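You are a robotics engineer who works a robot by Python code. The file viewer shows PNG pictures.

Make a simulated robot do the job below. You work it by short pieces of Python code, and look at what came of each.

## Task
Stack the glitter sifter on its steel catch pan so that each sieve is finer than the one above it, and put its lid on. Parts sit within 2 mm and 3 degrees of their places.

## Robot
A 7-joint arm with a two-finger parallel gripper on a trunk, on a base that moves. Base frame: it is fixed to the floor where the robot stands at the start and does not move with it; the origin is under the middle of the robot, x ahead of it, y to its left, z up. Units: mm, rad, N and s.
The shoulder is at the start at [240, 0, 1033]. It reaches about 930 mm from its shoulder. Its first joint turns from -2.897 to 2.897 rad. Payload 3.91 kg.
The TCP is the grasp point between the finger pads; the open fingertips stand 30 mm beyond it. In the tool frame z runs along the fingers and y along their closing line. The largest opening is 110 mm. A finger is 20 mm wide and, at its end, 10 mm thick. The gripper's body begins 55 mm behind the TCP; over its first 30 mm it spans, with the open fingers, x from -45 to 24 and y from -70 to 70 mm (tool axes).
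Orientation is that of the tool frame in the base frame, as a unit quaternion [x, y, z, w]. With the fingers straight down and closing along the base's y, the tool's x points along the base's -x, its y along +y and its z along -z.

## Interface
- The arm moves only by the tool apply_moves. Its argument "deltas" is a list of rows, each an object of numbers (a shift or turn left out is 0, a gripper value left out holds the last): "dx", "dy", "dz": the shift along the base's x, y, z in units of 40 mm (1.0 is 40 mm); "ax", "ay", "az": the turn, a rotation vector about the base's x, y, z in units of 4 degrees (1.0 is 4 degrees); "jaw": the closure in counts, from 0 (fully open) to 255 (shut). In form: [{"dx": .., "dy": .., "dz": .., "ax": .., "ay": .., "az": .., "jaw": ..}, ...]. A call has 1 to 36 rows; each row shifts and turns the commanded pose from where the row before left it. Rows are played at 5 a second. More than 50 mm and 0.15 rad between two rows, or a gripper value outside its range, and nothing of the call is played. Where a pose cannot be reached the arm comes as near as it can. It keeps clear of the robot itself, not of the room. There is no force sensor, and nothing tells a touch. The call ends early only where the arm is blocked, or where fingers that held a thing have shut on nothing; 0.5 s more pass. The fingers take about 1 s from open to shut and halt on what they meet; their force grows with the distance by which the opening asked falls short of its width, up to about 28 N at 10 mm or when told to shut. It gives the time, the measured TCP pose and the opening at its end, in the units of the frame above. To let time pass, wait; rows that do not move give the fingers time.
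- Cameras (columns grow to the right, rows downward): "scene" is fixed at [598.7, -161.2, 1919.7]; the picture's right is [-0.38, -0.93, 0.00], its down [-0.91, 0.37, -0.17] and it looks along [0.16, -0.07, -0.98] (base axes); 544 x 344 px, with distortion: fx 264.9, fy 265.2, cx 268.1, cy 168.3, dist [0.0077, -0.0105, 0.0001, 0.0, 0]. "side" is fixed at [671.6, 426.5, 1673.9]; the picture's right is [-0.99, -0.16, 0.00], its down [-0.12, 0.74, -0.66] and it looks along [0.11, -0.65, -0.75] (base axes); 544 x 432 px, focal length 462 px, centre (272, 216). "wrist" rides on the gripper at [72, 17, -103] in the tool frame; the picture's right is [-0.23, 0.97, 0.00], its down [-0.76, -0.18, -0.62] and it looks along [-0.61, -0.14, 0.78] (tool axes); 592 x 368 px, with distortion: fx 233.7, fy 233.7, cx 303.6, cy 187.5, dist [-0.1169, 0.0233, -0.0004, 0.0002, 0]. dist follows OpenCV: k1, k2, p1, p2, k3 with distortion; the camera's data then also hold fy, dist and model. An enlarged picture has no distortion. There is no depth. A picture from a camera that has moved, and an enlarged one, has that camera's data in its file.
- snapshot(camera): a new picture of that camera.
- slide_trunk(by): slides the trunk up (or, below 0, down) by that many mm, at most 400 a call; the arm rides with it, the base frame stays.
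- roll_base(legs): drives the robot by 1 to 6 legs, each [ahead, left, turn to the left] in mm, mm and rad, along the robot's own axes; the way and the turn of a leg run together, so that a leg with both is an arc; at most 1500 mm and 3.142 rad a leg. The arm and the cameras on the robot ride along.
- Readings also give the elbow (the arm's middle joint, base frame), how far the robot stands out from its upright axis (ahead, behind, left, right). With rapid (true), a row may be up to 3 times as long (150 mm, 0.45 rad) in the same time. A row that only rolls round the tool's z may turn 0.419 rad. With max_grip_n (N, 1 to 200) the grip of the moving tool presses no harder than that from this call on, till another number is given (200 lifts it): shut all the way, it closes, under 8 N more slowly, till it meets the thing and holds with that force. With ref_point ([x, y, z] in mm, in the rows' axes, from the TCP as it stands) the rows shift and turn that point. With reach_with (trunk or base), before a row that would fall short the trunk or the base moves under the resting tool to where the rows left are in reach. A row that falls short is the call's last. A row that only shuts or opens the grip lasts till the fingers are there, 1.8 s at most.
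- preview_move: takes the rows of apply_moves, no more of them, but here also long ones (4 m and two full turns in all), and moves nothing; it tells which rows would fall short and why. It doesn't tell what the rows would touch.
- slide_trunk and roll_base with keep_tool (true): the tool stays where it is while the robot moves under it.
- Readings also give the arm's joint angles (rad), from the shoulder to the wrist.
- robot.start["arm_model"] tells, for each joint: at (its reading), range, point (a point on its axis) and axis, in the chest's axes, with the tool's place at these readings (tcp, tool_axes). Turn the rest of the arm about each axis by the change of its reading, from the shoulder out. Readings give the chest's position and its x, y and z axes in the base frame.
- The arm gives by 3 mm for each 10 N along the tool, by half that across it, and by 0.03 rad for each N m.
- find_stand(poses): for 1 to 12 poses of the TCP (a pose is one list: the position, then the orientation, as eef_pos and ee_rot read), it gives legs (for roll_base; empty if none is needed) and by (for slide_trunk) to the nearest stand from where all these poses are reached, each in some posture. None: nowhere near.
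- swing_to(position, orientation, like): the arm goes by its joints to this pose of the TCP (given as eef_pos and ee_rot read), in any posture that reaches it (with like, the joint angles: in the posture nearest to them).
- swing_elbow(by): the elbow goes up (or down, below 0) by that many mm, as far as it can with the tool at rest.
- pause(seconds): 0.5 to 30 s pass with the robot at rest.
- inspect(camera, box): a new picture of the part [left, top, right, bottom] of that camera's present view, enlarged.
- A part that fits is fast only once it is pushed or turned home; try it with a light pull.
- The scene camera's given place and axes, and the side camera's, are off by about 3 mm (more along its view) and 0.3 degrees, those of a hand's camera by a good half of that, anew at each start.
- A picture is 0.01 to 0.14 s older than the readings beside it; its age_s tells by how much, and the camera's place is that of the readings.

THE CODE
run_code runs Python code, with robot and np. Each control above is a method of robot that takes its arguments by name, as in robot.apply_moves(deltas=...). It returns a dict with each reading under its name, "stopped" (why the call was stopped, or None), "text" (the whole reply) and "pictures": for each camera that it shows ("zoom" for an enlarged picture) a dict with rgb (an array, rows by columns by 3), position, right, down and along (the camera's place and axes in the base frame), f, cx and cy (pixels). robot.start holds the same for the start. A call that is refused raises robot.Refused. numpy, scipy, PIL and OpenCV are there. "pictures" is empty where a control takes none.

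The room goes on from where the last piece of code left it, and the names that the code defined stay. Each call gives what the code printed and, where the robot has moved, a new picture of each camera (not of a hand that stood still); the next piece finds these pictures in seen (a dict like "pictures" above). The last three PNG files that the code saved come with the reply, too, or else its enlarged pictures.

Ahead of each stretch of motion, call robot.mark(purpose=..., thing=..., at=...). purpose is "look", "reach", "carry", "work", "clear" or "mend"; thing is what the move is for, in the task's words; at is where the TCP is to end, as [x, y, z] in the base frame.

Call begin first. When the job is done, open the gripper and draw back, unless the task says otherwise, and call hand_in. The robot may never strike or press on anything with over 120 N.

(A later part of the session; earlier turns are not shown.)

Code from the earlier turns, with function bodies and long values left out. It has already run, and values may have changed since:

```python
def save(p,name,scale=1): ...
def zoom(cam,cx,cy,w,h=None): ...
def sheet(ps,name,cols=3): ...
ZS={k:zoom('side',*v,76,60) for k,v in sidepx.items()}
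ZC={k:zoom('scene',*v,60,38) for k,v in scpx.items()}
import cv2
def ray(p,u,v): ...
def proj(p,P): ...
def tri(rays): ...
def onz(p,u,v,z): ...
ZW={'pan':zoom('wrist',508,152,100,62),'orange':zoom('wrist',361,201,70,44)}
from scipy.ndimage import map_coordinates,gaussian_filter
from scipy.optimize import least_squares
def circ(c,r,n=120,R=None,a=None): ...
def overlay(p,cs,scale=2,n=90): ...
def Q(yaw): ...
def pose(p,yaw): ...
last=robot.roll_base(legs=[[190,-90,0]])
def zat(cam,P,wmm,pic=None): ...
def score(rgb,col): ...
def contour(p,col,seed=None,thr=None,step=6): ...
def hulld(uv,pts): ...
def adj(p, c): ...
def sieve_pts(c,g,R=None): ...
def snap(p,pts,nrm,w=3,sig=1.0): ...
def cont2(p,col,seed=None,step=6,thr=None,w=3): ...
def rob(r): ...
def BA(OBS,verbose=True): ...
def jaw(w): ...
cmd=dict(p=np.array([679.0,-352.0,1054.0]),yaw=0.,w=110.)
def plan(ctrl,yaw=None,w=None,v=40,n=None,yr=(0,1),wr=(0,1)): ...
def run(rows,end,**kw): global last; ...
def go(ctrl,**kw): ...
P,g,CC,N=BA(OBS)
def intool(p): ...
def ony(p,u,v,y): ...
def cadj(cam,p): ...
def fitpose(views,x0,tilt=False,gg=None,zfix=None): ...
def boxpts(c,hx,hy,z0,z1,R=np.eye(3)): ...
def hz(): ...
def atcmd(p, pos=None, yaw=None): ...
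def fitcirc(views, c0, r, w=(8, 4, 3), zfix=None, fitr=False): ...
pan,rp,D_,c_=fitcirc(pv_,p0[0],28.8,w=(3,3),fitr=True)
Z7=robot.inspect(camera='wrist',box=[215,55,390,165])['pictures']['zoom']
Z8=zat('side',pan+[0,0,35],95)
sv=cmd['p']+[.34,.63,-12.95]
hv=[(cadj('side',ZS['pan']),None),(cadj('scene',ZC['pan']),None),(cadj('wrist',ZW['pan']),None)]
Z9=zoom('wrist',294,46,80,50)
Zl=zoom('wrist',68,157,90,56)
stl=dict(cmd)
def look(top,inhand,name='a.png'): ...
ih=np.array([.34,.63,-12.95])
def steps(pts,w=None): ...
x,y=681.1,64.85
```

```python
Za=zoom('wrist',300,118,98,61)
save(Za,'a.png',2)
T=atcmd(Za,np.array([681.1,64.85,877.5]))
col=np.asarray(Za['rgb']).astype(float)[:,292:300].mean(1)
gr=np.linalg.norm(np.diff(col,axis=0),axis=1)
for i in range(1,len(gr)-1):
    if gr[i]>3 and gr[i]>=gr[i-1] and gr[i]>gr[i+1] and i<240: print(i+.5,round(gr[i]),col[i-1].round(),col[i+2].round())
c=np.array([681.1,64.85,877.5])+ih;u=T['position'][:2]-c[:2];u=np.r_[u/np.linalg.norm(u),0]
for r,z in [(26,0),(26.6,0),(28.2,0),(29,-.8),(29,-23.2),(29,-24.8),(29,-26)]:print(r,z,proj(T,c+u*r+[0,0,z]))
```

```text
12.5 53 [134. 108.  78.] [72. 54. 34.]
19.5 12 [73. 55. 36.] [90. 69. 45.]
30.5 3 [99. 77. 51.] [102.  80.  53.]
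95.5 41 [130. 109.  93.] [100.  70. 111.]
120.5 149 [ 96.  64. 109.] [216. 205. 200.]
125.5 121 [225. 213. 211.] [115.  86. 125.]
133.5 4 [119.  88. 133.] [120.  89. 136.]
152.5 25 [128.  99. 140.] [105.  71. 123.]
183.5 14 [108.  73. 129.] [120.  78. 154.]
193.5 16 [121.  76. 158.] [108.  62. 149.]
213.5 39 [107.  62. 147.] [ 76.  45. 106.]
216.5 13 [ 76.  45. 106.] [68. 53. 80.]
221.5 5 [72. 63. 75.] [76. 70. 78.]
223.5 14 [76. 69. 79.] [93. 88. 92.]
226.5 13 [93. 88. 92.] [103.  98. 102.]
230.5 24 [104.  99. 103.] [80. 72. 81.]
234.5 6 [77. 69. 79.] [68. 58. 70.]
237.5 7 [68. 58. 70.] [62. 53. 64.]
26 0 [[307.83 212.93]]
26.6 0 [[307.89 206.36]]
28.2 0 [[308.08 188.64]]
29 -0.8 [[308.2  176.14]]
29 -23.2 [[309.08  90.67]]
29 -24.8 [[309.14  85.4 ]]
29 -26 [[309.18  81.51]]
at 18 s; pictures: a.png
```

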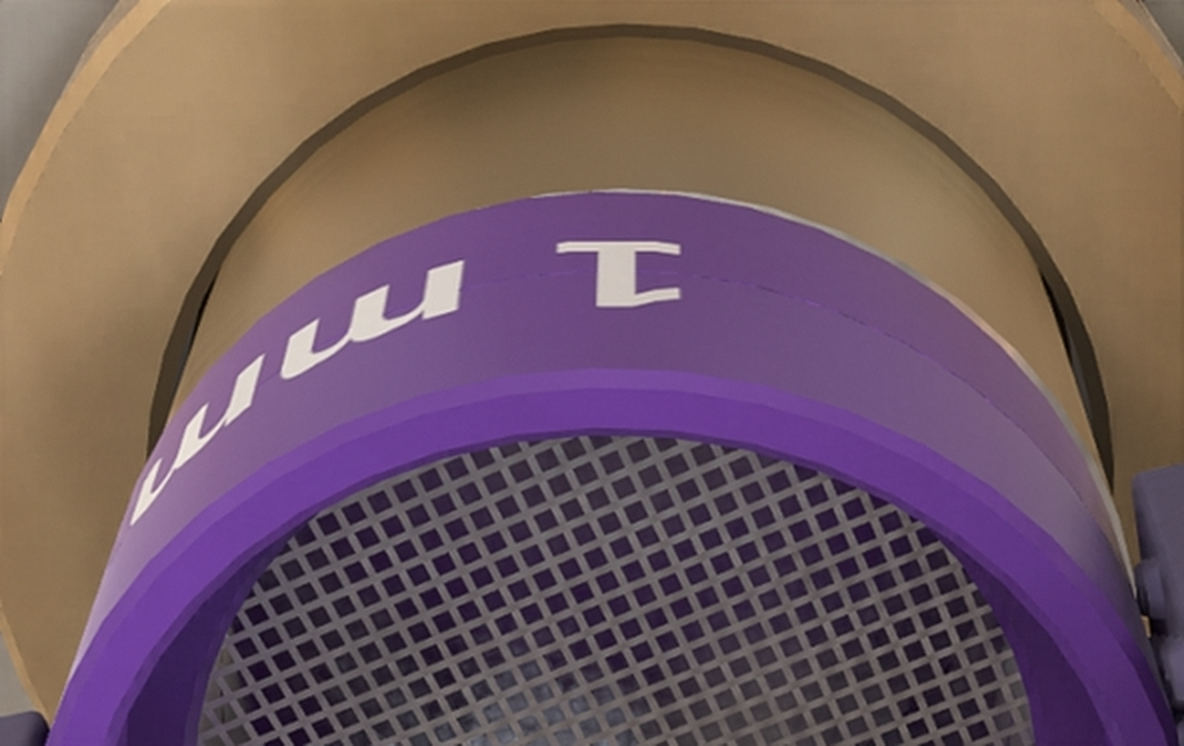

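```python
robot.mark(purpose='clear',thing='1 mm sieve (purple)',at=[681,65,875.5])
run([dict(dz=3/40,jaw=jaw(80)),dict(jaw=jaw(80))],dict(p=cmd['p']+[0,0,3],w=80))
assert last['gripper_width']>70
robot.mark(purpose='reach',thing='2 mm sieve (orange)',at=[745,-204,843])
rows,end,tr=plan([[681.1,64.85,905],[681.1,64.85,945],[745.2,-204.2,935],[745.2,-204.2,885],[745.2,-204.2,843]],v=36)
print(tr);run(rows,end)
Z4=hz();c4=cont2(Z4,'orange',(296,110),thr=.08)
f4=fitpose([(atcmd(Z4),c4)],P['orange']);print(f4,f4[0]-cmd['p'])
sheet([overlay(atcmd(Z4),[sieve_pts(f4[0],g),c4])],'a.png',1)
t1=pan+[0,0,24]
Zs=zat('side',t1-[0,0,15],95);Zc=zat('scene',t1-[0,0,15],95)
sheet([overlay(cadj('side',Zs),[[*t1,rp]],1),overlay(cadj('scene',Zc),[[*t1,rp]],1)],'b.png',2)
```

```text
2 rows; stopped None | t 19.3 cmd [681.1   64.85 875.5 ] meas [682.5, 62.9, 875.3] rot err [ 0.16 -0.32  0.  ] w 80.5 q [-1.799, 1.621, 1.415, 2.491, 1.419, 1.621, 0.869] elbow [383.7, 266.9, 1059.3] [331.0, -89.5, 1032.4]
[[ 681.1    64.85  875.5    90.     80.  ]
 [ 681.1    64.85  879.73   90.     80.  ]
 [ 681.1    64.85  892.43   90.     80.  ]
 [ 681.1    64.85  913.59   90.     80.  ]
 [ 684.29   51.45  935.13   90.     80.  ]
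 [ 692.05   18.88  939.84   90.     80.  ]
 [ 699.89  -14.03  940.97   90.     80.  ]
 [ 707.74  -46.96  940.69   90.     80.  ]
 [ 715.58  -79.88  939.58   90.     80.  ]
 [ 723.42 -112.76  937.63   90.     80.  ]
 [ 731.22 -145.53  934.3    90.     80.  ]
 [ 738.94 -177.91  928.2    90.     80.  ]
 [ 745.19 -204.17  910.72   90.     80.  ]
 [ 745.2  -204.2   881.09   90.     80.  ]
 [ 745.2  -204.2   859.93   90.     80.  ]
 [ 745.2  -204.2   847.23   90.     80.  ]
 [ 745.2  -204.2   843.     90.     80.  ]]
16 rows; stopped None | t 22.9 cmd [ 745.2 -204.2  843. ] meas [748.1, -205.2, 842.3] rot err [ 0.16 -0.32  0.  ] w 80.5 q [-0.829, 1.798, 1.618, 2.37, 1.449, 1.377, 0.045] elbow [692.1, 145.0, 1114.4] [331.8, -90.2, 1033.6]
(array([ 745.42, -202.18,  831.12]), array([0., 0.]), np.float64(11.3)) [  0.22   2.02 -11.88]
at 23 s; pictures: scene, wrist, side, a.png, b.png
```

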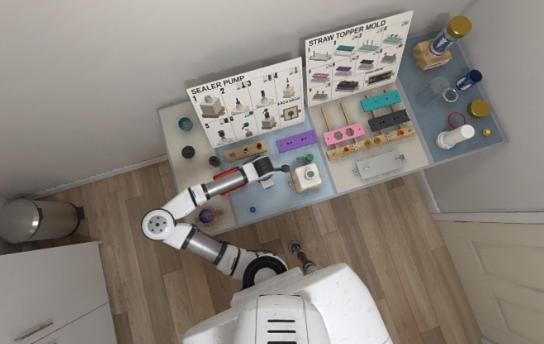

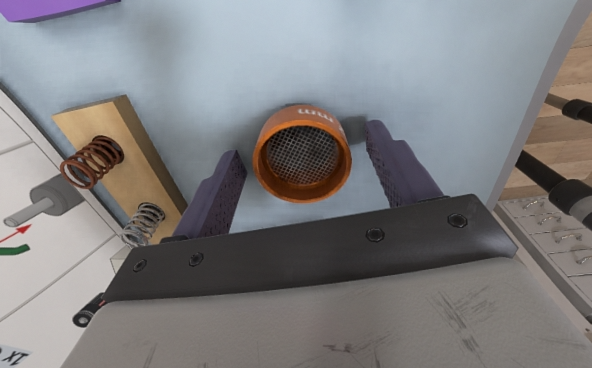

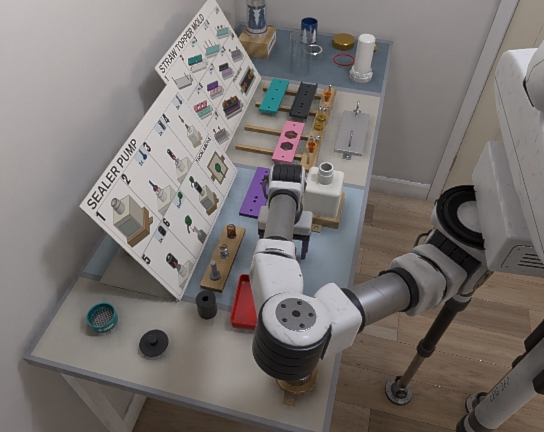

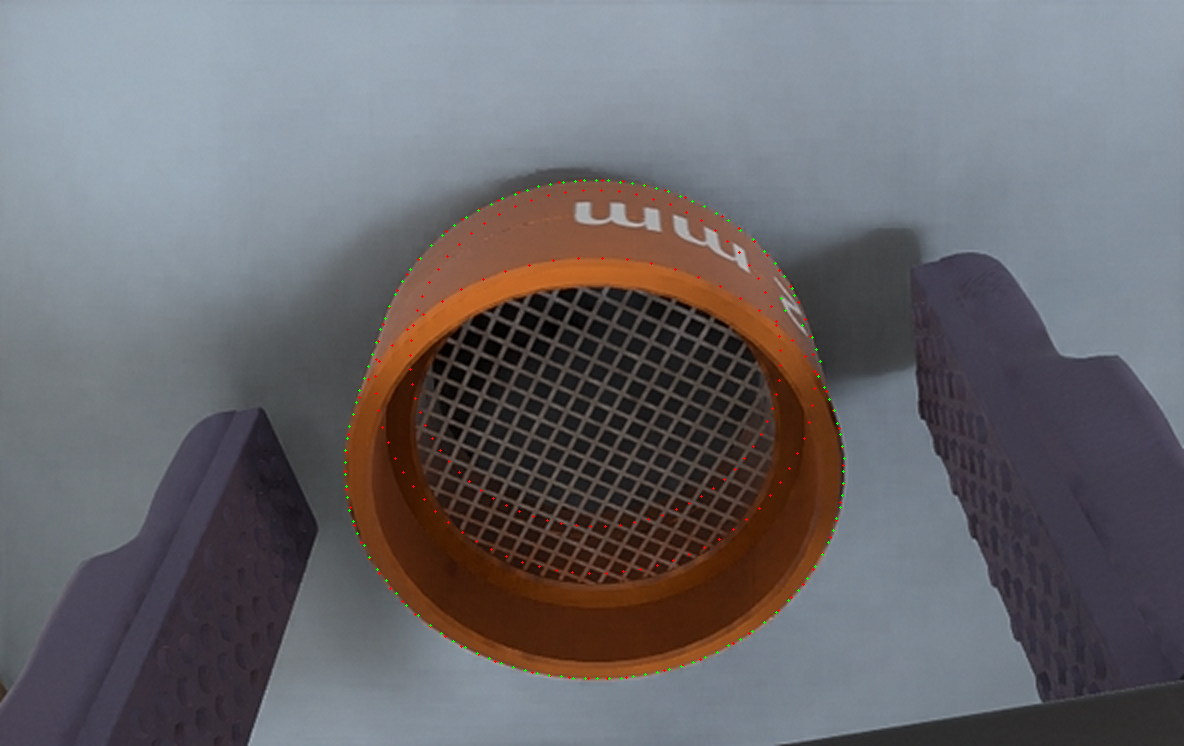

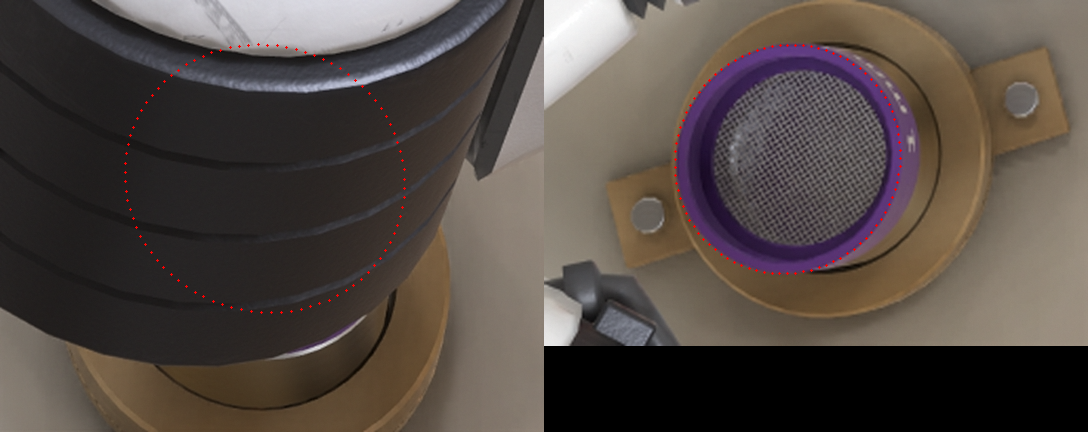

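```python
run([dict(dy=2/40,jaw=jaw(72)),dict(jaw=jaw(52))],dict(w=52,p=cmd['p']+[0,2,0]))
def inhand(col,thr=.08):
    Z=hz();c=cont2(Z,col,thr=thr) if col!='orange' else cont2(Z,col,(296,135),thr=thr)
    f=fitpose([(atcmd(Z),c)],cmd['p']+[0,0,-12.5]);ft=fitpose([(atcmd(Z),c)],f[0],True)
    print('in hand',f[0]-cmd['p'],f[2],'tilt',ft[1]);return f[0]-cmd['p']
ih=inhand('orange')
assert 55<last['gripper_width']<59 and np.abs(ih[:2]).max()<3
robot.mark(purpose='carry',thing='2 mm sieve (orange) onto the 1 mm sieve',at=[681,65,899])
# the pose that seated the last sieve, made good by what it was off
tx,ty=np.array([681.1-.2,64.85+.2])+np.array([.34,.63])-ih[:2]
zh=t1[2]+32-ih[2]+4
p=cmd['p']
rows,end,tr=plan([[p[0],p[1],890],[p[0],p[1],950],[tx,ty,960],[tx,ty,930],[tx,ty,zh]],v=38)
print(tr);run(rows,end)
Zw,Zs=look(t1,ih)
```

```text
2 rows; stopped None | t 24.6 cmd [ 745.2 -202.2  843. ] meas [747.3, -202.8, 842.2] rot err [-0.   -0.32  0.  ] w 57.5 q [-0.838, 1.796, 1.618, 2.374, 1.45, 1.377, 0.049] elbow [690.8, 150.6, 1113.5] [331.8, -90.1, 1033.6]
in hand [  0.27  -0.23 -11.64] 18.2 tilt [0.36 0.32]
[[ 745.2  -202.2   843.     90.     52.  ]
 [ 745.2  -202.2   848.4    90.     52.  ]
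 [ 745.2  -202.2   864.6    90.     52.  ]
 [ 745.2  -202.2   891.6    90.     52.  ]
 [ 744.44 -199.04  928.62   90.     52.  ]
 [ 736.58 -166.22  944.37   90.     52.  ]
 [ 727.9  -129.98  950.57   90.     52.  ]
 [ 719.13  -93.36  953.77   90.     52.  ]
 [ 710.33  -56.63  955.4    90.     52.  ]
 [ 701.52  -19.88  956.2    90.     52.  ]
 [ 692.72   16.88  955.83   90.     52.  ]
 [ 683.96   53.44  952.29   90.     52.  ]
 [ 680.97   65.91  933.64   90.     52.  ]
 [ 680.97   65.91  917.44   90.     52.  ]
 [ 680.97   65.91  912.04   90.     52.  ]]
14 rows; stopped None | t 27.7 cmd [680.97  65.91 912.04] meas [681.2, 64.3, 913.0] rot err [ 0.    0.   -0.08] w 57.3 q [-1.789, 1.632, 1.3, 2.466, 1.319, 1.691, 0.869] elbow [387.3, 267.2, 1062.5] [331.8, -90.1, 1033.4]
at 28 s; pictures: scene, wrist, side, a.png, b.png
```

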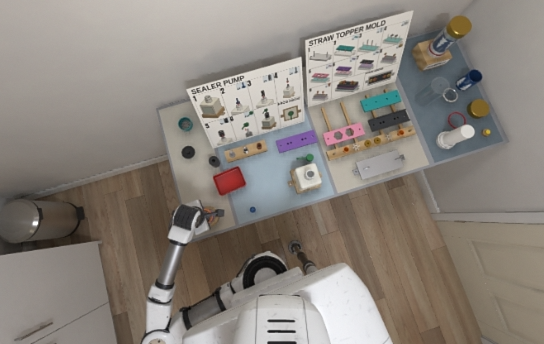

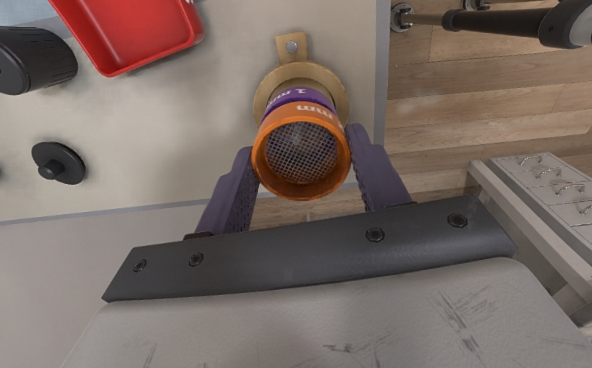

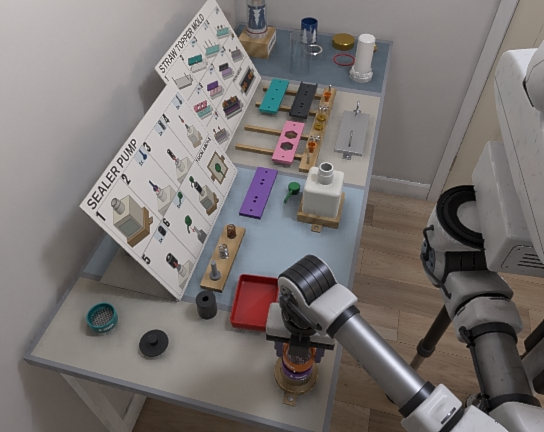

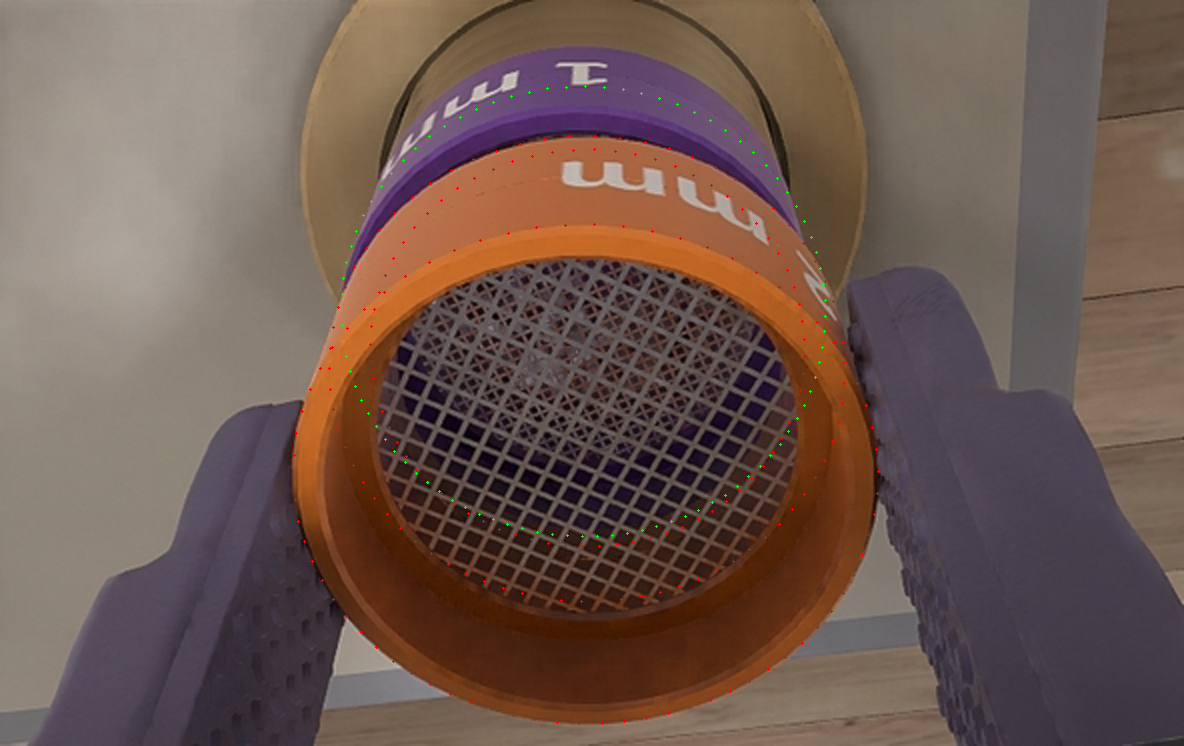

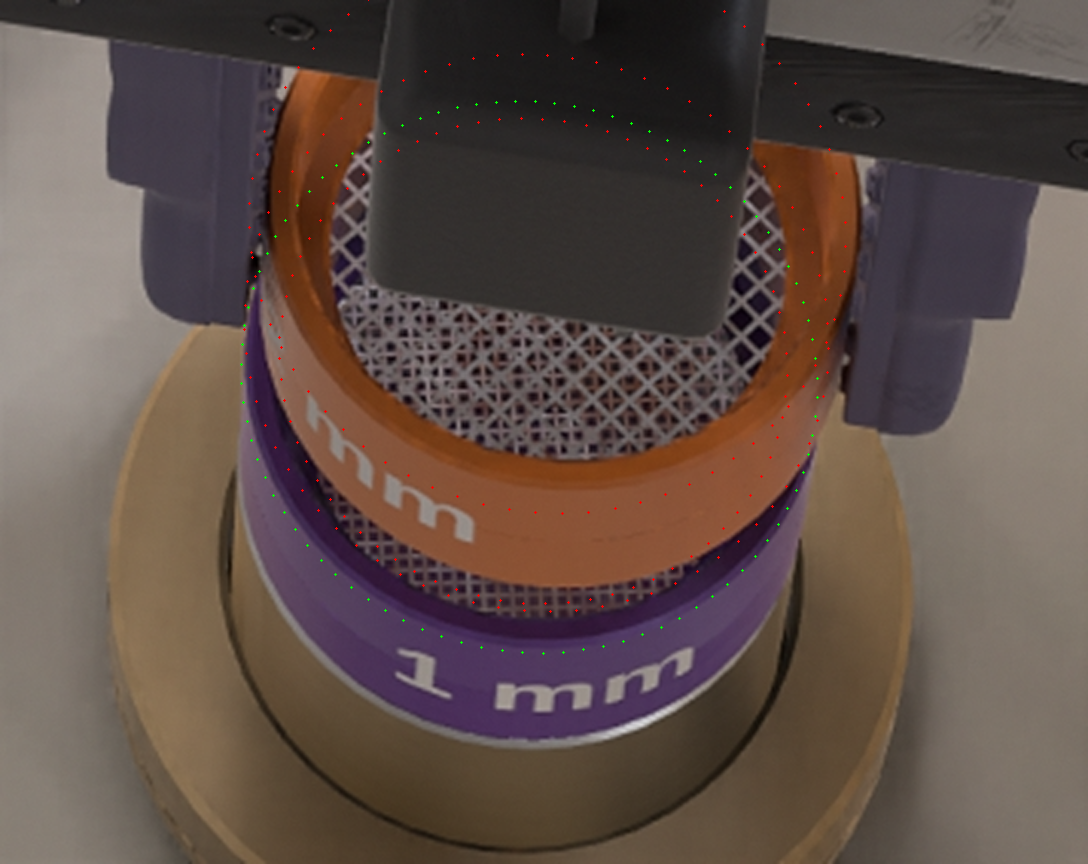

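```python
def colpts(p,col,thr=None,step=5):
    s,t=score(p['rgb'],col);t=thr or {'orange':.09,'purple':.06,'teal':.06}[col]
    if col=='orange':
        x=np.asarray(p['rgb']).astype(float);s=(x[...,0]-x[...,1])/(x.sum(2)+30);t=thr or .11
    m=(gaussian_filter(s,0.8)>t).astype(np.uint8);m=cv2.morphologyEx(m,cv2.MORPH_CLOSE,np.ones((5,5),np.uint8))
    cs,_=cv2.findContours(m,cv2.RETR_EXTERNAL,cv2.CHAIN_APPROX_NONE);out=[]
    for c in cs:
        if cv2.contourArea(c)<300: continue
        c=c[::step,0,:].astype(float);t_=np.roll(c,-2,0)-np.roll(c,2,0);n=np.c_[t_[:,1],-t_[:,0]];n/=np.linalg.norm(n,axis=1)[:,None]+1e-9
        q,s_=snap(p,c,n,2.5);out.append(q[s_>.15])
    return np.vstack(out)
def relfit(Zw,Zs,held,low,top,ih,d0=(0,0,0),show=True):
    W=atcmd(Zw);V=[(W,colpts(Zw,held),colpts(Zw,low),1)]
    if Zs is not None: V.append((cadj('side',Zs),colpts(Zs,held),colpts(Zs,low),0))
    x=np.r_[top[:2],cmd['p']+ih+d0,d0]
    def parts(x,v):
        return proj(v[0],sieve_pts(x[2:5]-v[3]*x[5:8],g)),proj(v[0],sieve_pts(np.r_[x[:2],top[2]]-v[3]*x[5:8],g))
    for gate in (12,5,2.5):
        D=[]
        for v in V:
            h,l=parts(x,v)
            D.append((v[1][np.abs(hulld(h,v[1]))<gate],v[2][(np.abs(hulld(l,v[2]))<gate)&(hulld(h,v[2])>3)]))
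        def f(x):
            o=[]
            for v,(a,b) in zip(V,D):
                h,l=parts(x,v);o+=[rob(hulld(h,a)),rob(hulld(l,b))]
            return np.concatenate(o+[(x[:2]-top[:2])/.7,(x[5:8]-d0)/[3,3,1.5]])
        s=least_squares(f,x);x=s.x
    print('lower',x[:2],'held',x[2:5],'hand off',x[5:8],'=> shift',x[:2]-x[2:4],'to seat',round(top[2]+24-x[4],2),'n',[(len(a),len(b)) for a,b in D],round(s.cost,1))
    if show: sheet([overlay(v[0],[*parts(x,v),a,b],2) for v,(a,b) in zip(V,D)],'c.png',2)
    return x
xr=relfit(Zw,Zs,'orange','purple',t1,ih,np.array([-2,-2,1.5]))
```

```text
lower [681.18  63.96] held [680.04  63.14 900.55] hand off [-1.15 -2.47  0.02] => shift [1.14 0.82] to seat -12.15 n [(109, 37), (48, 65)] 28.1
at 28 s; pictures: none, as the robot has not moved
```

View /workdir/runs/start0/c.png

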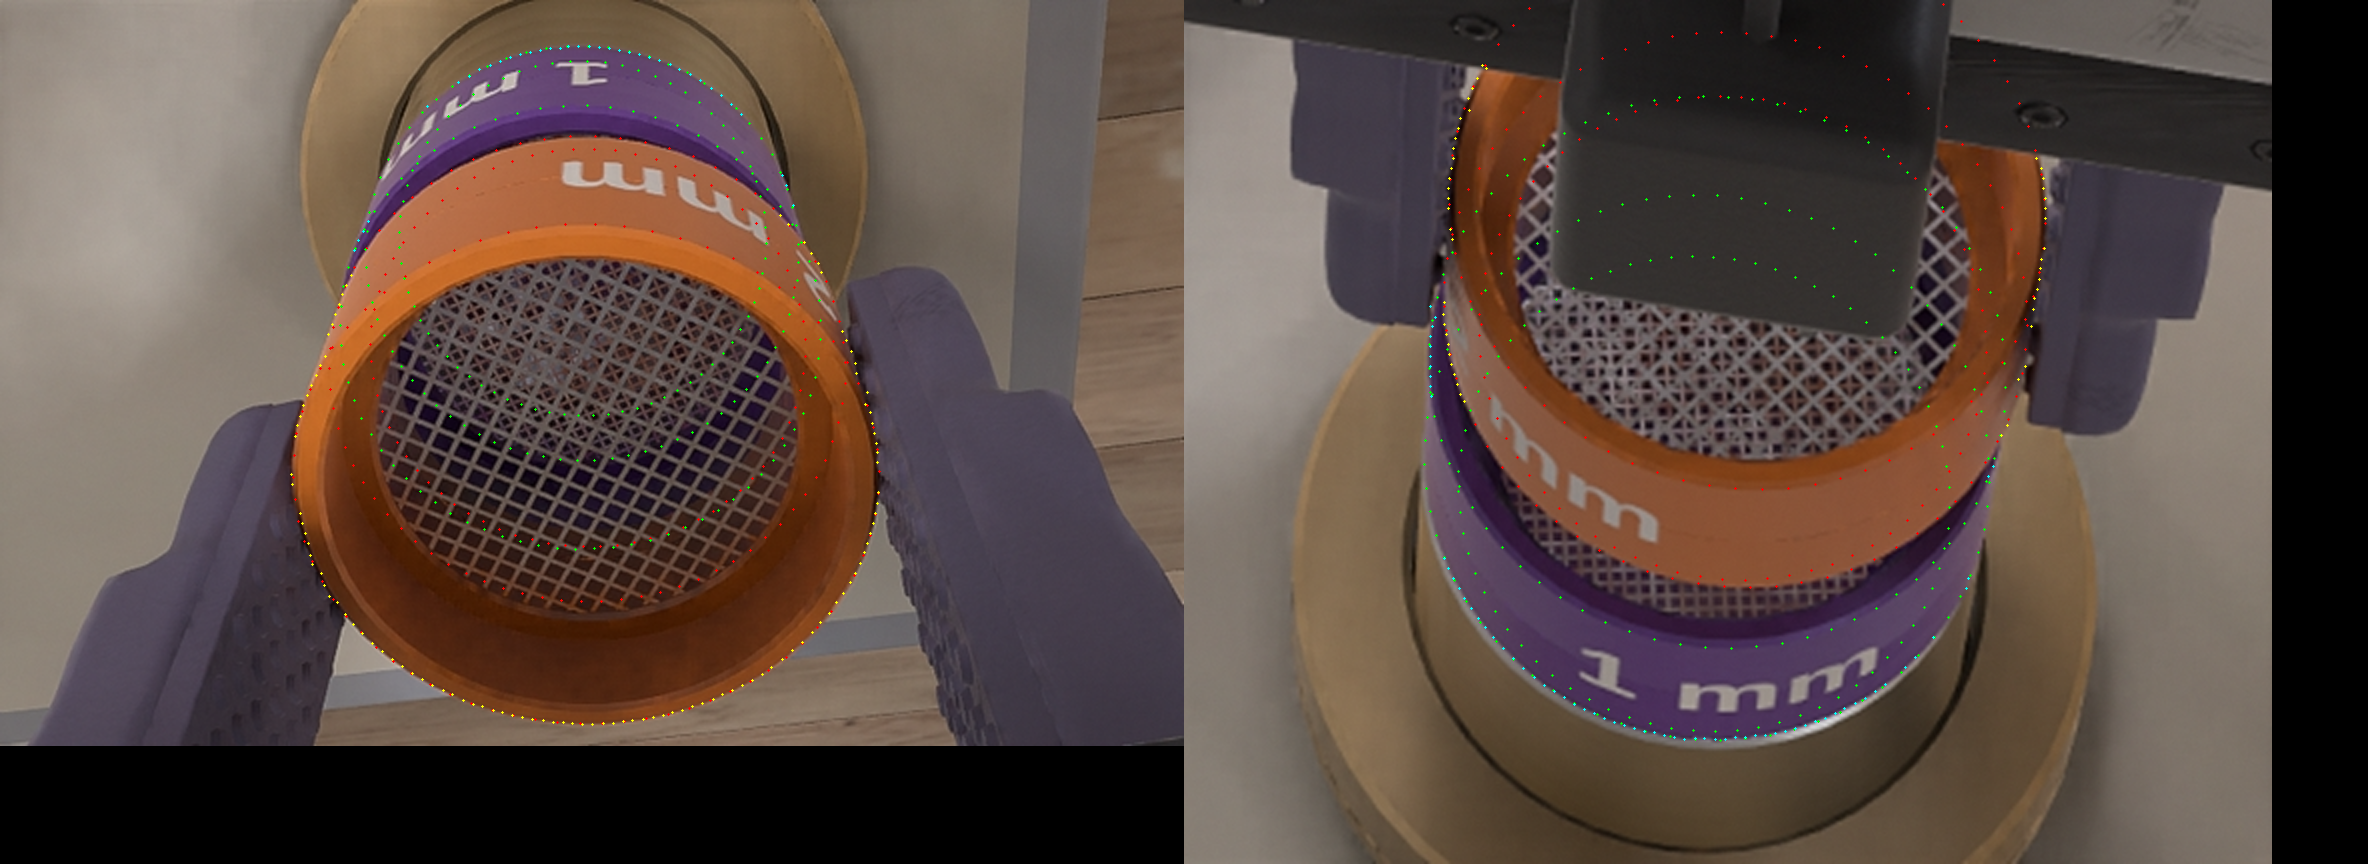

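```python
x,y,z=cmd['p']+[1.1,1.1,0]
run(*steps([[x,y,z-1.5],[x,y,z-5],[x,y,z-9],[x,y,z-12],[x,y,z-15]]))
Zw,Zs=look(t1,ih)
xr=relfit(Zw,Zs,'orange','purple',t1,ih,np.array([-1.1,-2.4,2.8]),show=False)
```

```text
5 rows; stopped None | t 29.0 cmd [682.07  67.01 897.04] meas [681.7, 67.0, 899.0] rot err [-0.   -0.32  0.  ] w 57.3 q [-1.792, 1.614, 1.339, 2.47, 1.363, 1.676, 0.878] elbow [387.7, 270.1, 1057.2] [331.4, -90.4, 1033.6]
lower [681.48  64.91] held [681.47  65.48 888.13] hand off [-0.82 -1.24  2.59] => shift [ 0.01 -0.57] to seat 0.27 n [(120, 36), (92, 44)] 25.8
at 29 s; pictures: scene, wrist, side, a.png, b.png
```

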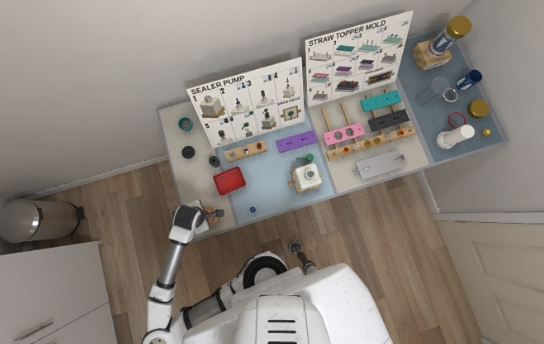

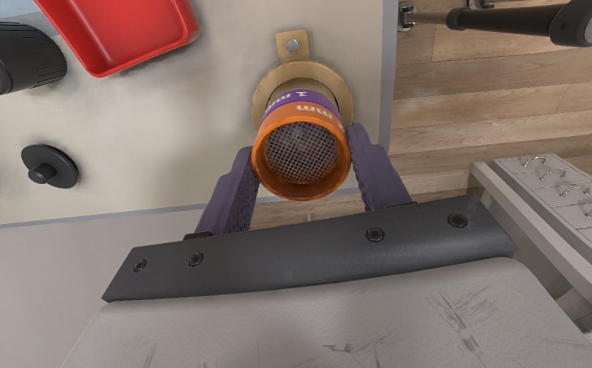

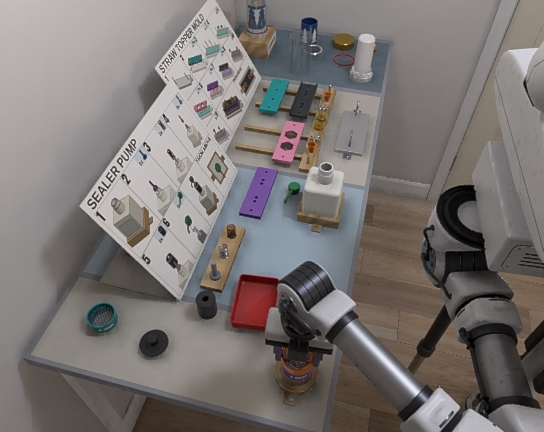

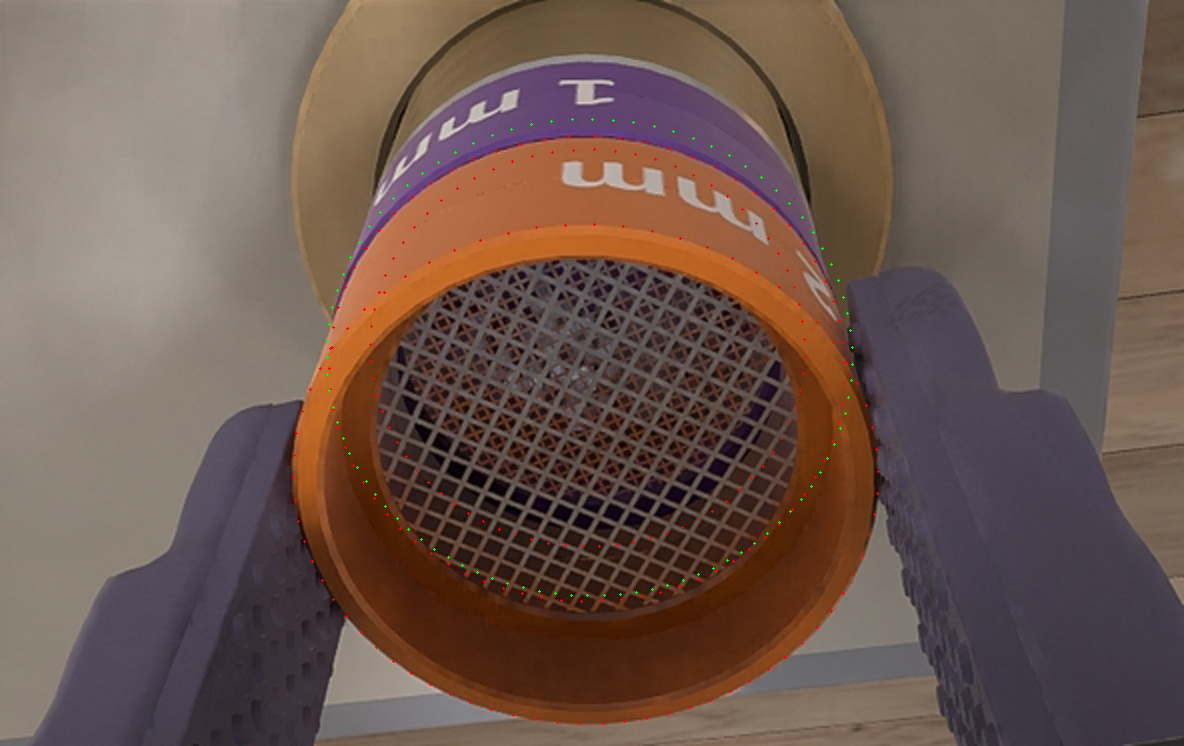

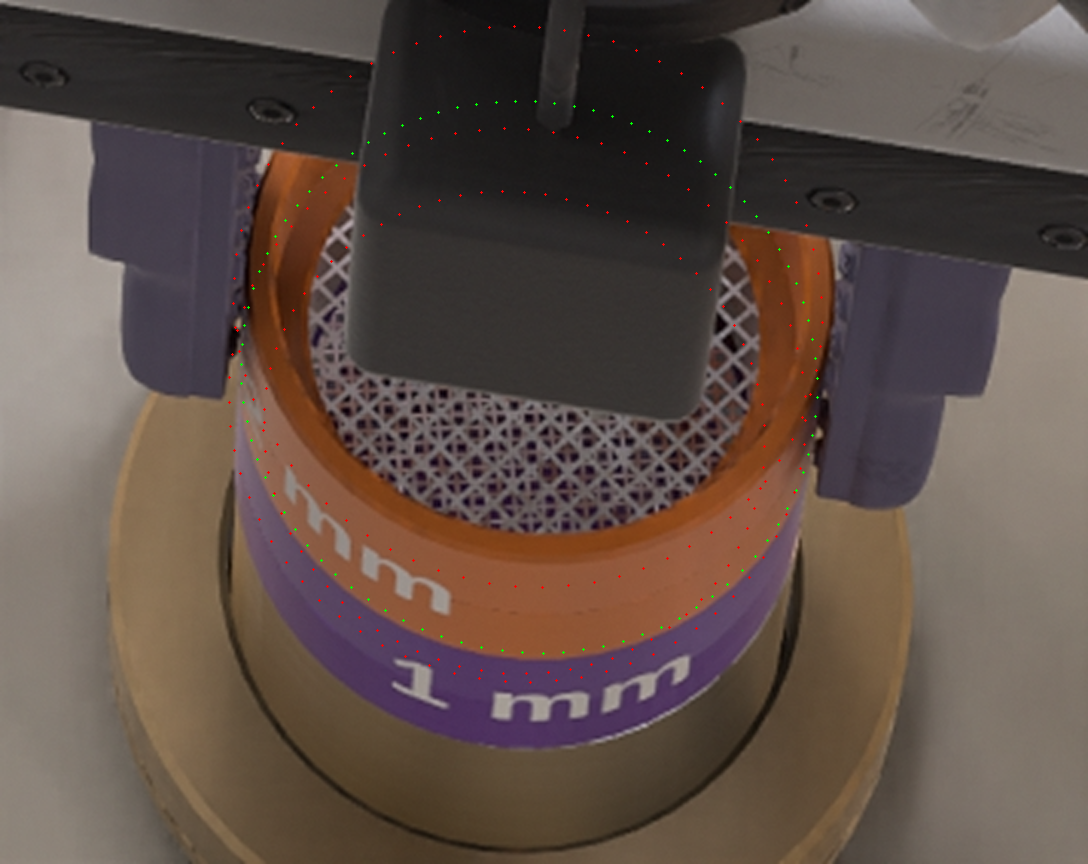

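```python
robot.mark(purpose='clear',thing='2 mm sieve (orange)',at=[682,66,900])
run([dict(dz=2.4/40,dy=-.7/40),dict(jaw=jaw(80))],dict(p=cmd['p']+[0,-.7,2.4],w=80))
assert last['gripper_width']>70
p=cmd['p']
rows,end,tr=plan([[p[0],p[1],930],[p[0],p[1],968],[900,95,960],[1088.5,50,925],[1088.5,21.5,900],[1088.5,21.5,882]],n=25)
wy=np.r_[0,.5,np.ones(21),.5,0];wy=wy/wy.sum()*180
for r_,a in zip(rows,wy): r_['az']=float(a/4)
end['yaw']=270.;tr[1:,3]+=np.cumsum(wy);print(tr)
pv=robot.preview_move(deltas=rows);print(pv['text'])
if 'every row is in reach' in pv['text']:
    robot.mark(purpose='reach',thing='4 mm sieve (teal)',at=[1088.5,21,843])
    run(rows,end)
    Z4=robot.inspect(camera='wrist',box=[190,60,414,200])['pictures']['zoom'];c4=cont2(Z4,'teal')
    f4=fitpose([(atcmd(Z4),c4)],P['teal']);print(f4,f4[0]-cmd['p'])
    sheet([overlay(atcmd(Z4),[sieve_pts(f4[0],g),c4])],'a.png',1)
    t2=pan+[0,0,48]
    Zs=zat('side',t2-[0,0,20],95);Zc=zat('scene',t2-[0,0,20],95)
    sheet([overlay(cadj('side',Zs),[[*t2,rp]],1),overlay(cadj('scene',Zc),[[*t2,rp]],1)],'b.png',2)
```

```text
2 rows; stopped None | t 29.8 cmd [682.07  66.31 899.44] meas [683.4, 66.7, 899.8] rot err [-0.   -0.16  0.  ] w 79.4 q [-1.792, 1.616, 1.337, 2.473, 1.361, 1.676, 0.874] elbow [386.0, 263.0, 1057.7] [331.8, -90.1, 1033.3]
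[[ 682.07   66.31  899.44   90.     80.  ]
 [ 682.07   66.31  901.63   90.     80.  ]
 [ 682.07   66.31  908.2    94.09   80.  ]
 [ 682.07   66.31  919.15  102.27   80.  ]
 [ 682.07   66.31  934.49  110.45   80.  ]
 [ 684.03   66.57  953.68  118.64   80.  ]
 [ 706.15   69.48  961.78  126.82   80.  ]
 [ 733.18   73.04  964.24  135.     80.  ]
 [ 760.32   76.61  964.68  143.18   80.  ]
 [ 787.46   80.19  964.13  151.36   80.  ]
 [ 814.63   83.35  962.97  159.55   80.  ]
 [ 841.88   85.39  961.34  167.73   80.  ]
 [ 869.17   86.22  959.23  175.91   80.  ]
 [ 896.42   85.78  956.61  184.09   80.  ]
 [ 923.56   84.01  953.47  192.27   80.  ]
 [ 950.5    80.85  949.78  200.45   80.  ]
 [ 977.16   76.25  945.54  208.64   80.  ]
 [1003.44   70.27  940.76  216.82   80.  ]
 [1029.42   63.48  935.43  225.     80.  ]
 [1054.92   55.7   929.2   233.18   80.  ]
 [1076.26   47.09  922.16  241.36   80.  ]
 [1088.49   35.95  912.68  249.55   80.  ]
 [1088.5    26.23  900.92  257.73   80.  ]
 [1088.5    22.4   890.7   265.91   80.  ]
 [1088.5    21.55  884.19  270.     80.  ]
 [1088.5    21.5   882.    270.     80.  ]]
every row is in reach
25 rows; stopped None | t 35.3 cmd [1088.5   21.5  882. ] meas [1088.6, 21.3, 881.9] rot err [0.16 0.16 0.16] w 79.4 q [-0.635, 1.808, 1.855, 0.976, 1.213, 1.477, -1.862] elbow [734.5, 92.0, 1107.3] [331.8, -90.2, 1033.4]
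(array([1090.29,   22.11,  830.96]), array([-0., -0.]), np.float64(23.3)) [  1.79   0.61 -51.04]
at 35 s; pictures: scene, wrist, side, a.png, b.png
```

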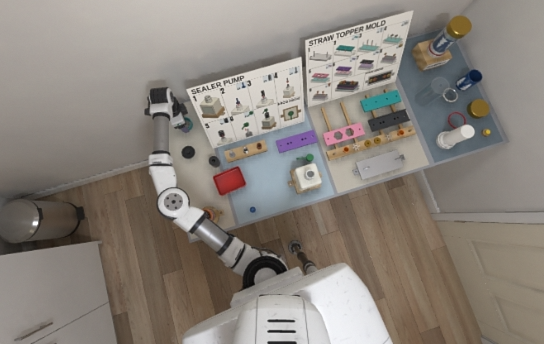

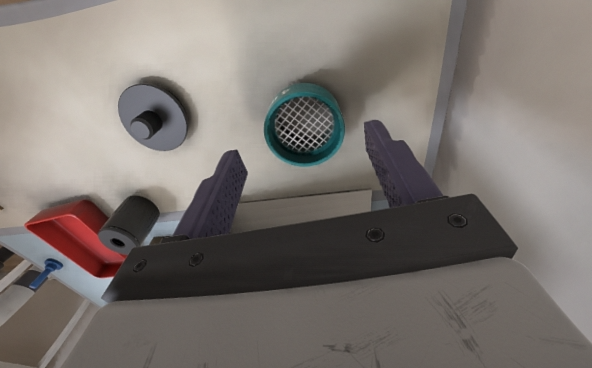

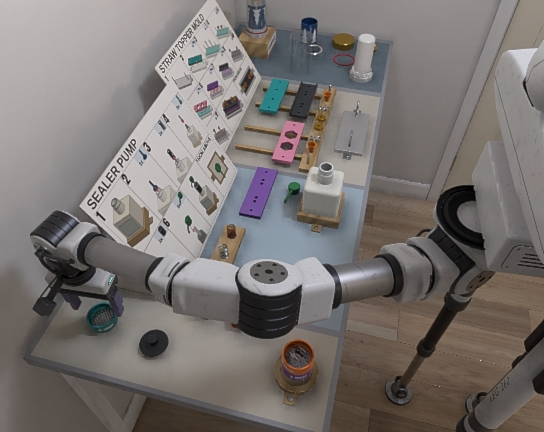

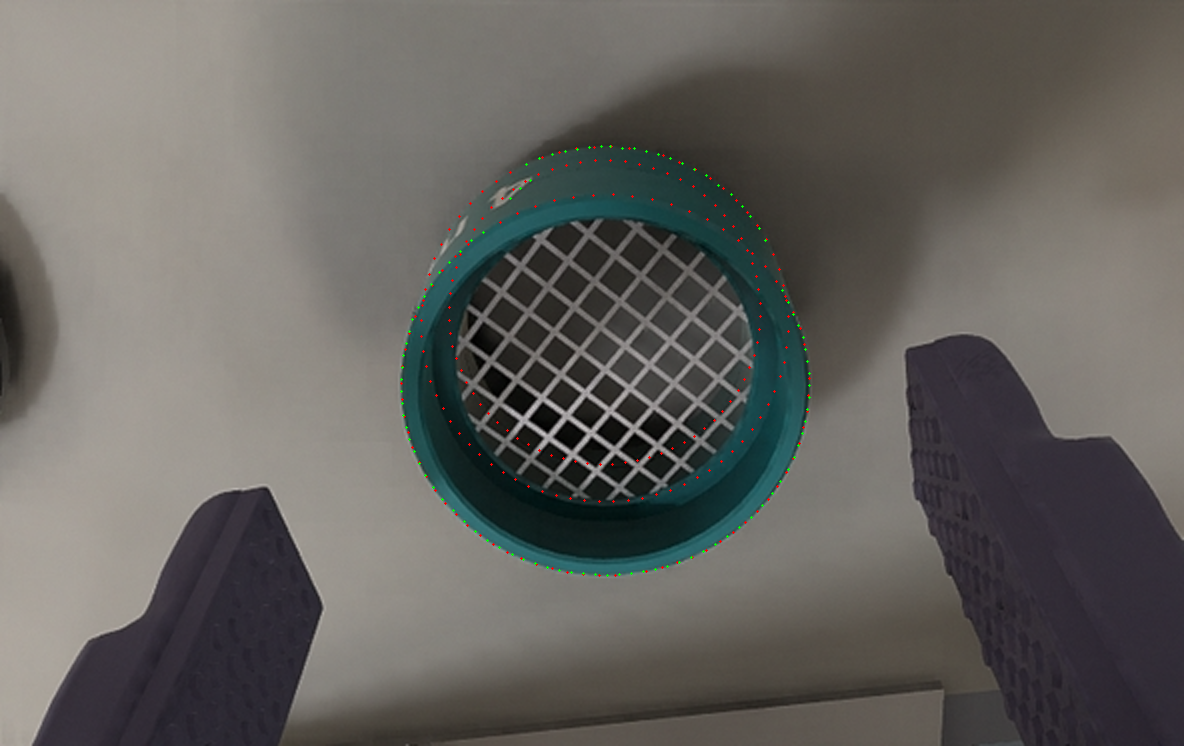

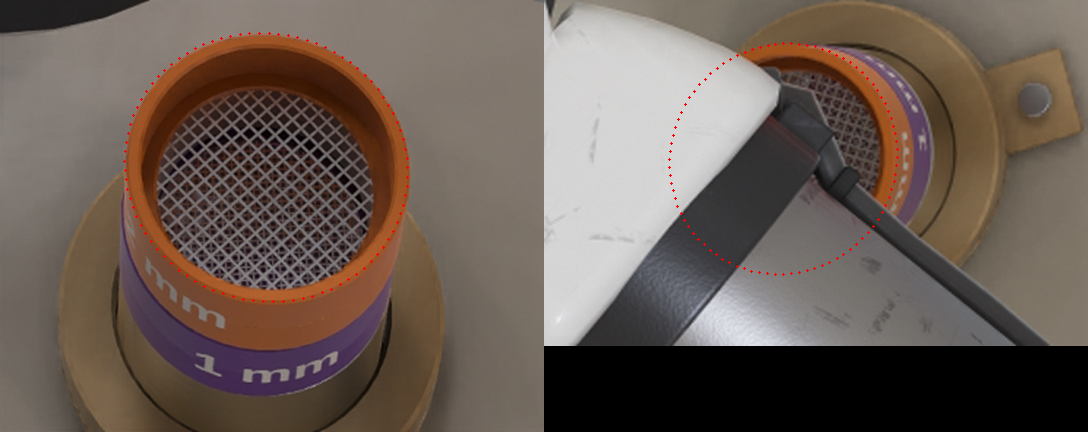

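```python
Zl2=atcmd(zoom('wrist',154,117,140,88));Zl1=atcmd(Zl,stl['p'],stl['yaw'])
fo=fitpose([(cadj('side',Zs),colpts(Zs,'orange'))],t2,zfix=t2[2]);print('orange',fo)
rows,end,_=plan([[1090.1,22.1,843]],v=18)
run(rows+[dict(jaw=jaw(76)),dict(jaw=jaw(52))],dict(end,w=52))
ih=inhand('teal',.06)
Z5=hz()
sheet([overlay(atcmd(Z5),[sieve_pts(cmd['p']+ih,g)],1),Zl2],'a.png',2)
```

```text
orange (array([681.15,  64.94, 888.4 ]), array([0., 0.]), np.float64(80.5))
5 rows; stopped None | t 37.5 cmd [1090.1   22.1  843. ] meas [1090.6, 22.8, 842.4] rot err [0.16 0.16 0.08] w 57.5 q [-0.632, 1.756, 1.883, 0.979, 1.241, 1.424, -1.864] elbow [738.2, 88.9, 1087.2] [331.8, -90.2, 1033.4]
in hand [ -0.27   0.05 -11.  ] 38.9 tilt [ 0.35 -0.39]
at 38 s; pictures: scene, wrist, side, a.png
```

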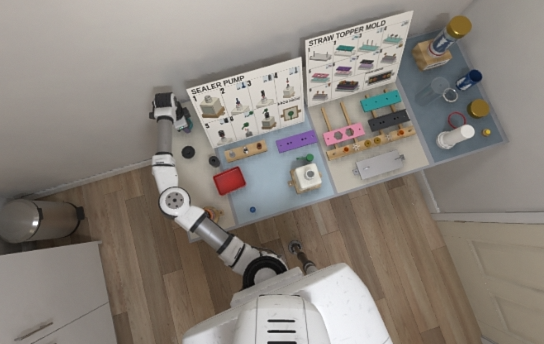

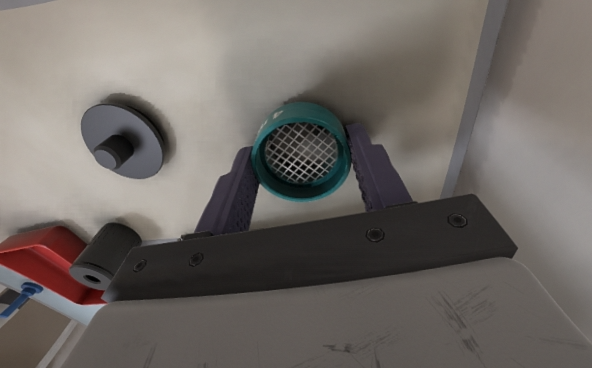

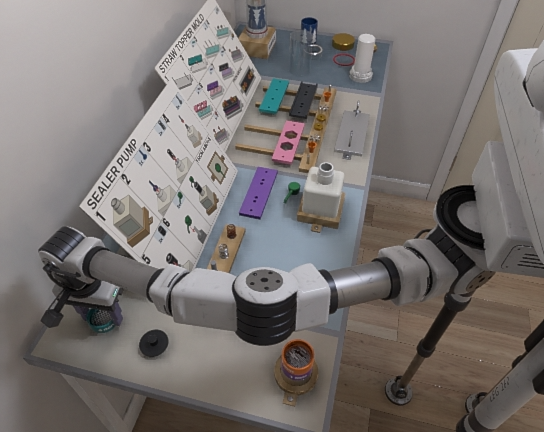

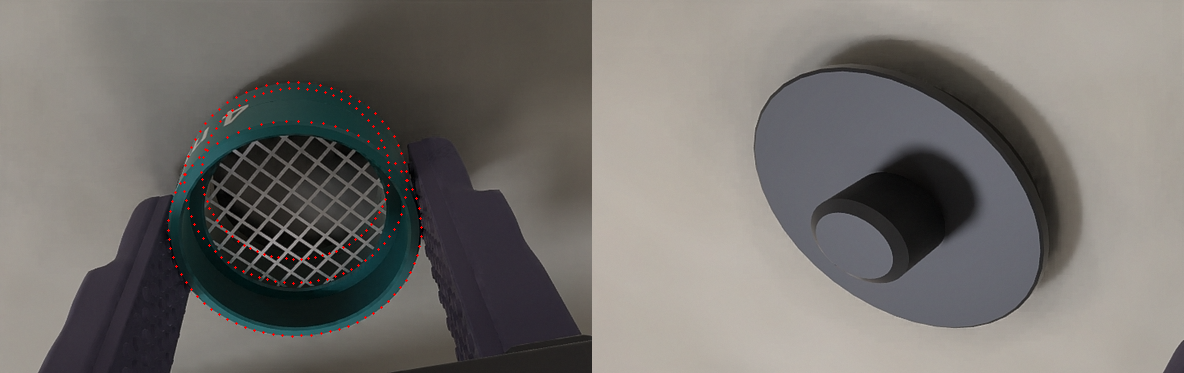

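```python
Zl3=atcmd(zoom('wrist',122,140,160,100))
robot.mark(purpose='carry',thing='4 mm sieve (teal) onto the 2 mm sieve',at=[681.5,65,923])
p=cmd['p'];tx,ty=np.array([681.3,64.9])-ih[:2];zh=t2[2]+32-ih[2]+5
rows,end,tr=plan([[p[0],p[1],870],[p[0]-10,p[1]+15,925],[850,62,975],[tx,ty,978],[tx,ty,950],[tx,ty,zh]],v=40)
print(tr);run(rows,end)
Zw,Zs=look(t2,ih)
xr=relfit(Zw,Zs,'teal','orange',np.array([681.2,64.9,t2[2]]),ih,np.zeros(3))
Zc=zat('scene',t2,95);sheet([overlay(cadj('scene',Zc),[sieve_pts(xr[2:5],g),sieve_pts(np.r_[xr[:2],t2[2]],g)])],'b.png',1)
```

```text
[[1090.1    22.1   843.    270.     52.  ]
 [1090.06   22.16  847.7   270.     52.  ]
 [1089.5    23.    861.75  270.     52.  ]
 [1087.14   26.54  884.82  270.     52.  ]
 [1073.93   34.12  912.51  270.     52.  ]
 [1038.71   40.5   929.88  270.     52.  ]
 [1000.85   45.48  941.46  270.     52.  ]
 [ 962.24   49.85  950.61  270.     52.  ]
 [ 923.3    53.8   958.49  270.     52.  ]
 [ 884.12   57.26  965.29  270.     52.  ]
 [ 844.68   60.11  970.77  270.     52.  ]
 [ 805.01   62.24  974.65  270.     52.  ]
 [ 765.16   63.44  976.51  270.     52.  ]
 [ 725.25   64.11  976.13  270.     52.  ]
 [ 692.68   64.67  972.12  270.     52.  ]
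 [ 681.57   64.85  955.19  270.     52.  ]
 [ 681.57   64.85  941.1   270.     52.  ]
 [ 681.57   64.85  936.4   270.     52.  ]]
17 rows; stopped None | t 41.3 cmd [681.57  64.85 936.4 ] meas [680.6, 65.2, 936.7] rot err [0.16 0.16 0.08] w 57.3 q [-1.84, 1.833, 1.283, 2.436, 1.183, 1.553, -2.204] elbow [373.8, 250.8, 1135.5] [332.1, -88.9, 1032.4]
lower [681.14  65.  ] held [680.25  64.94 926.43] hand off [-1.05  0.06  1.03] => shift [0.89 0.07] to seat -14.03 n [(103, 57), (57, 60)] 24.7
at 41 s; pictures: scene, wrist, side, a.png, b.png
```

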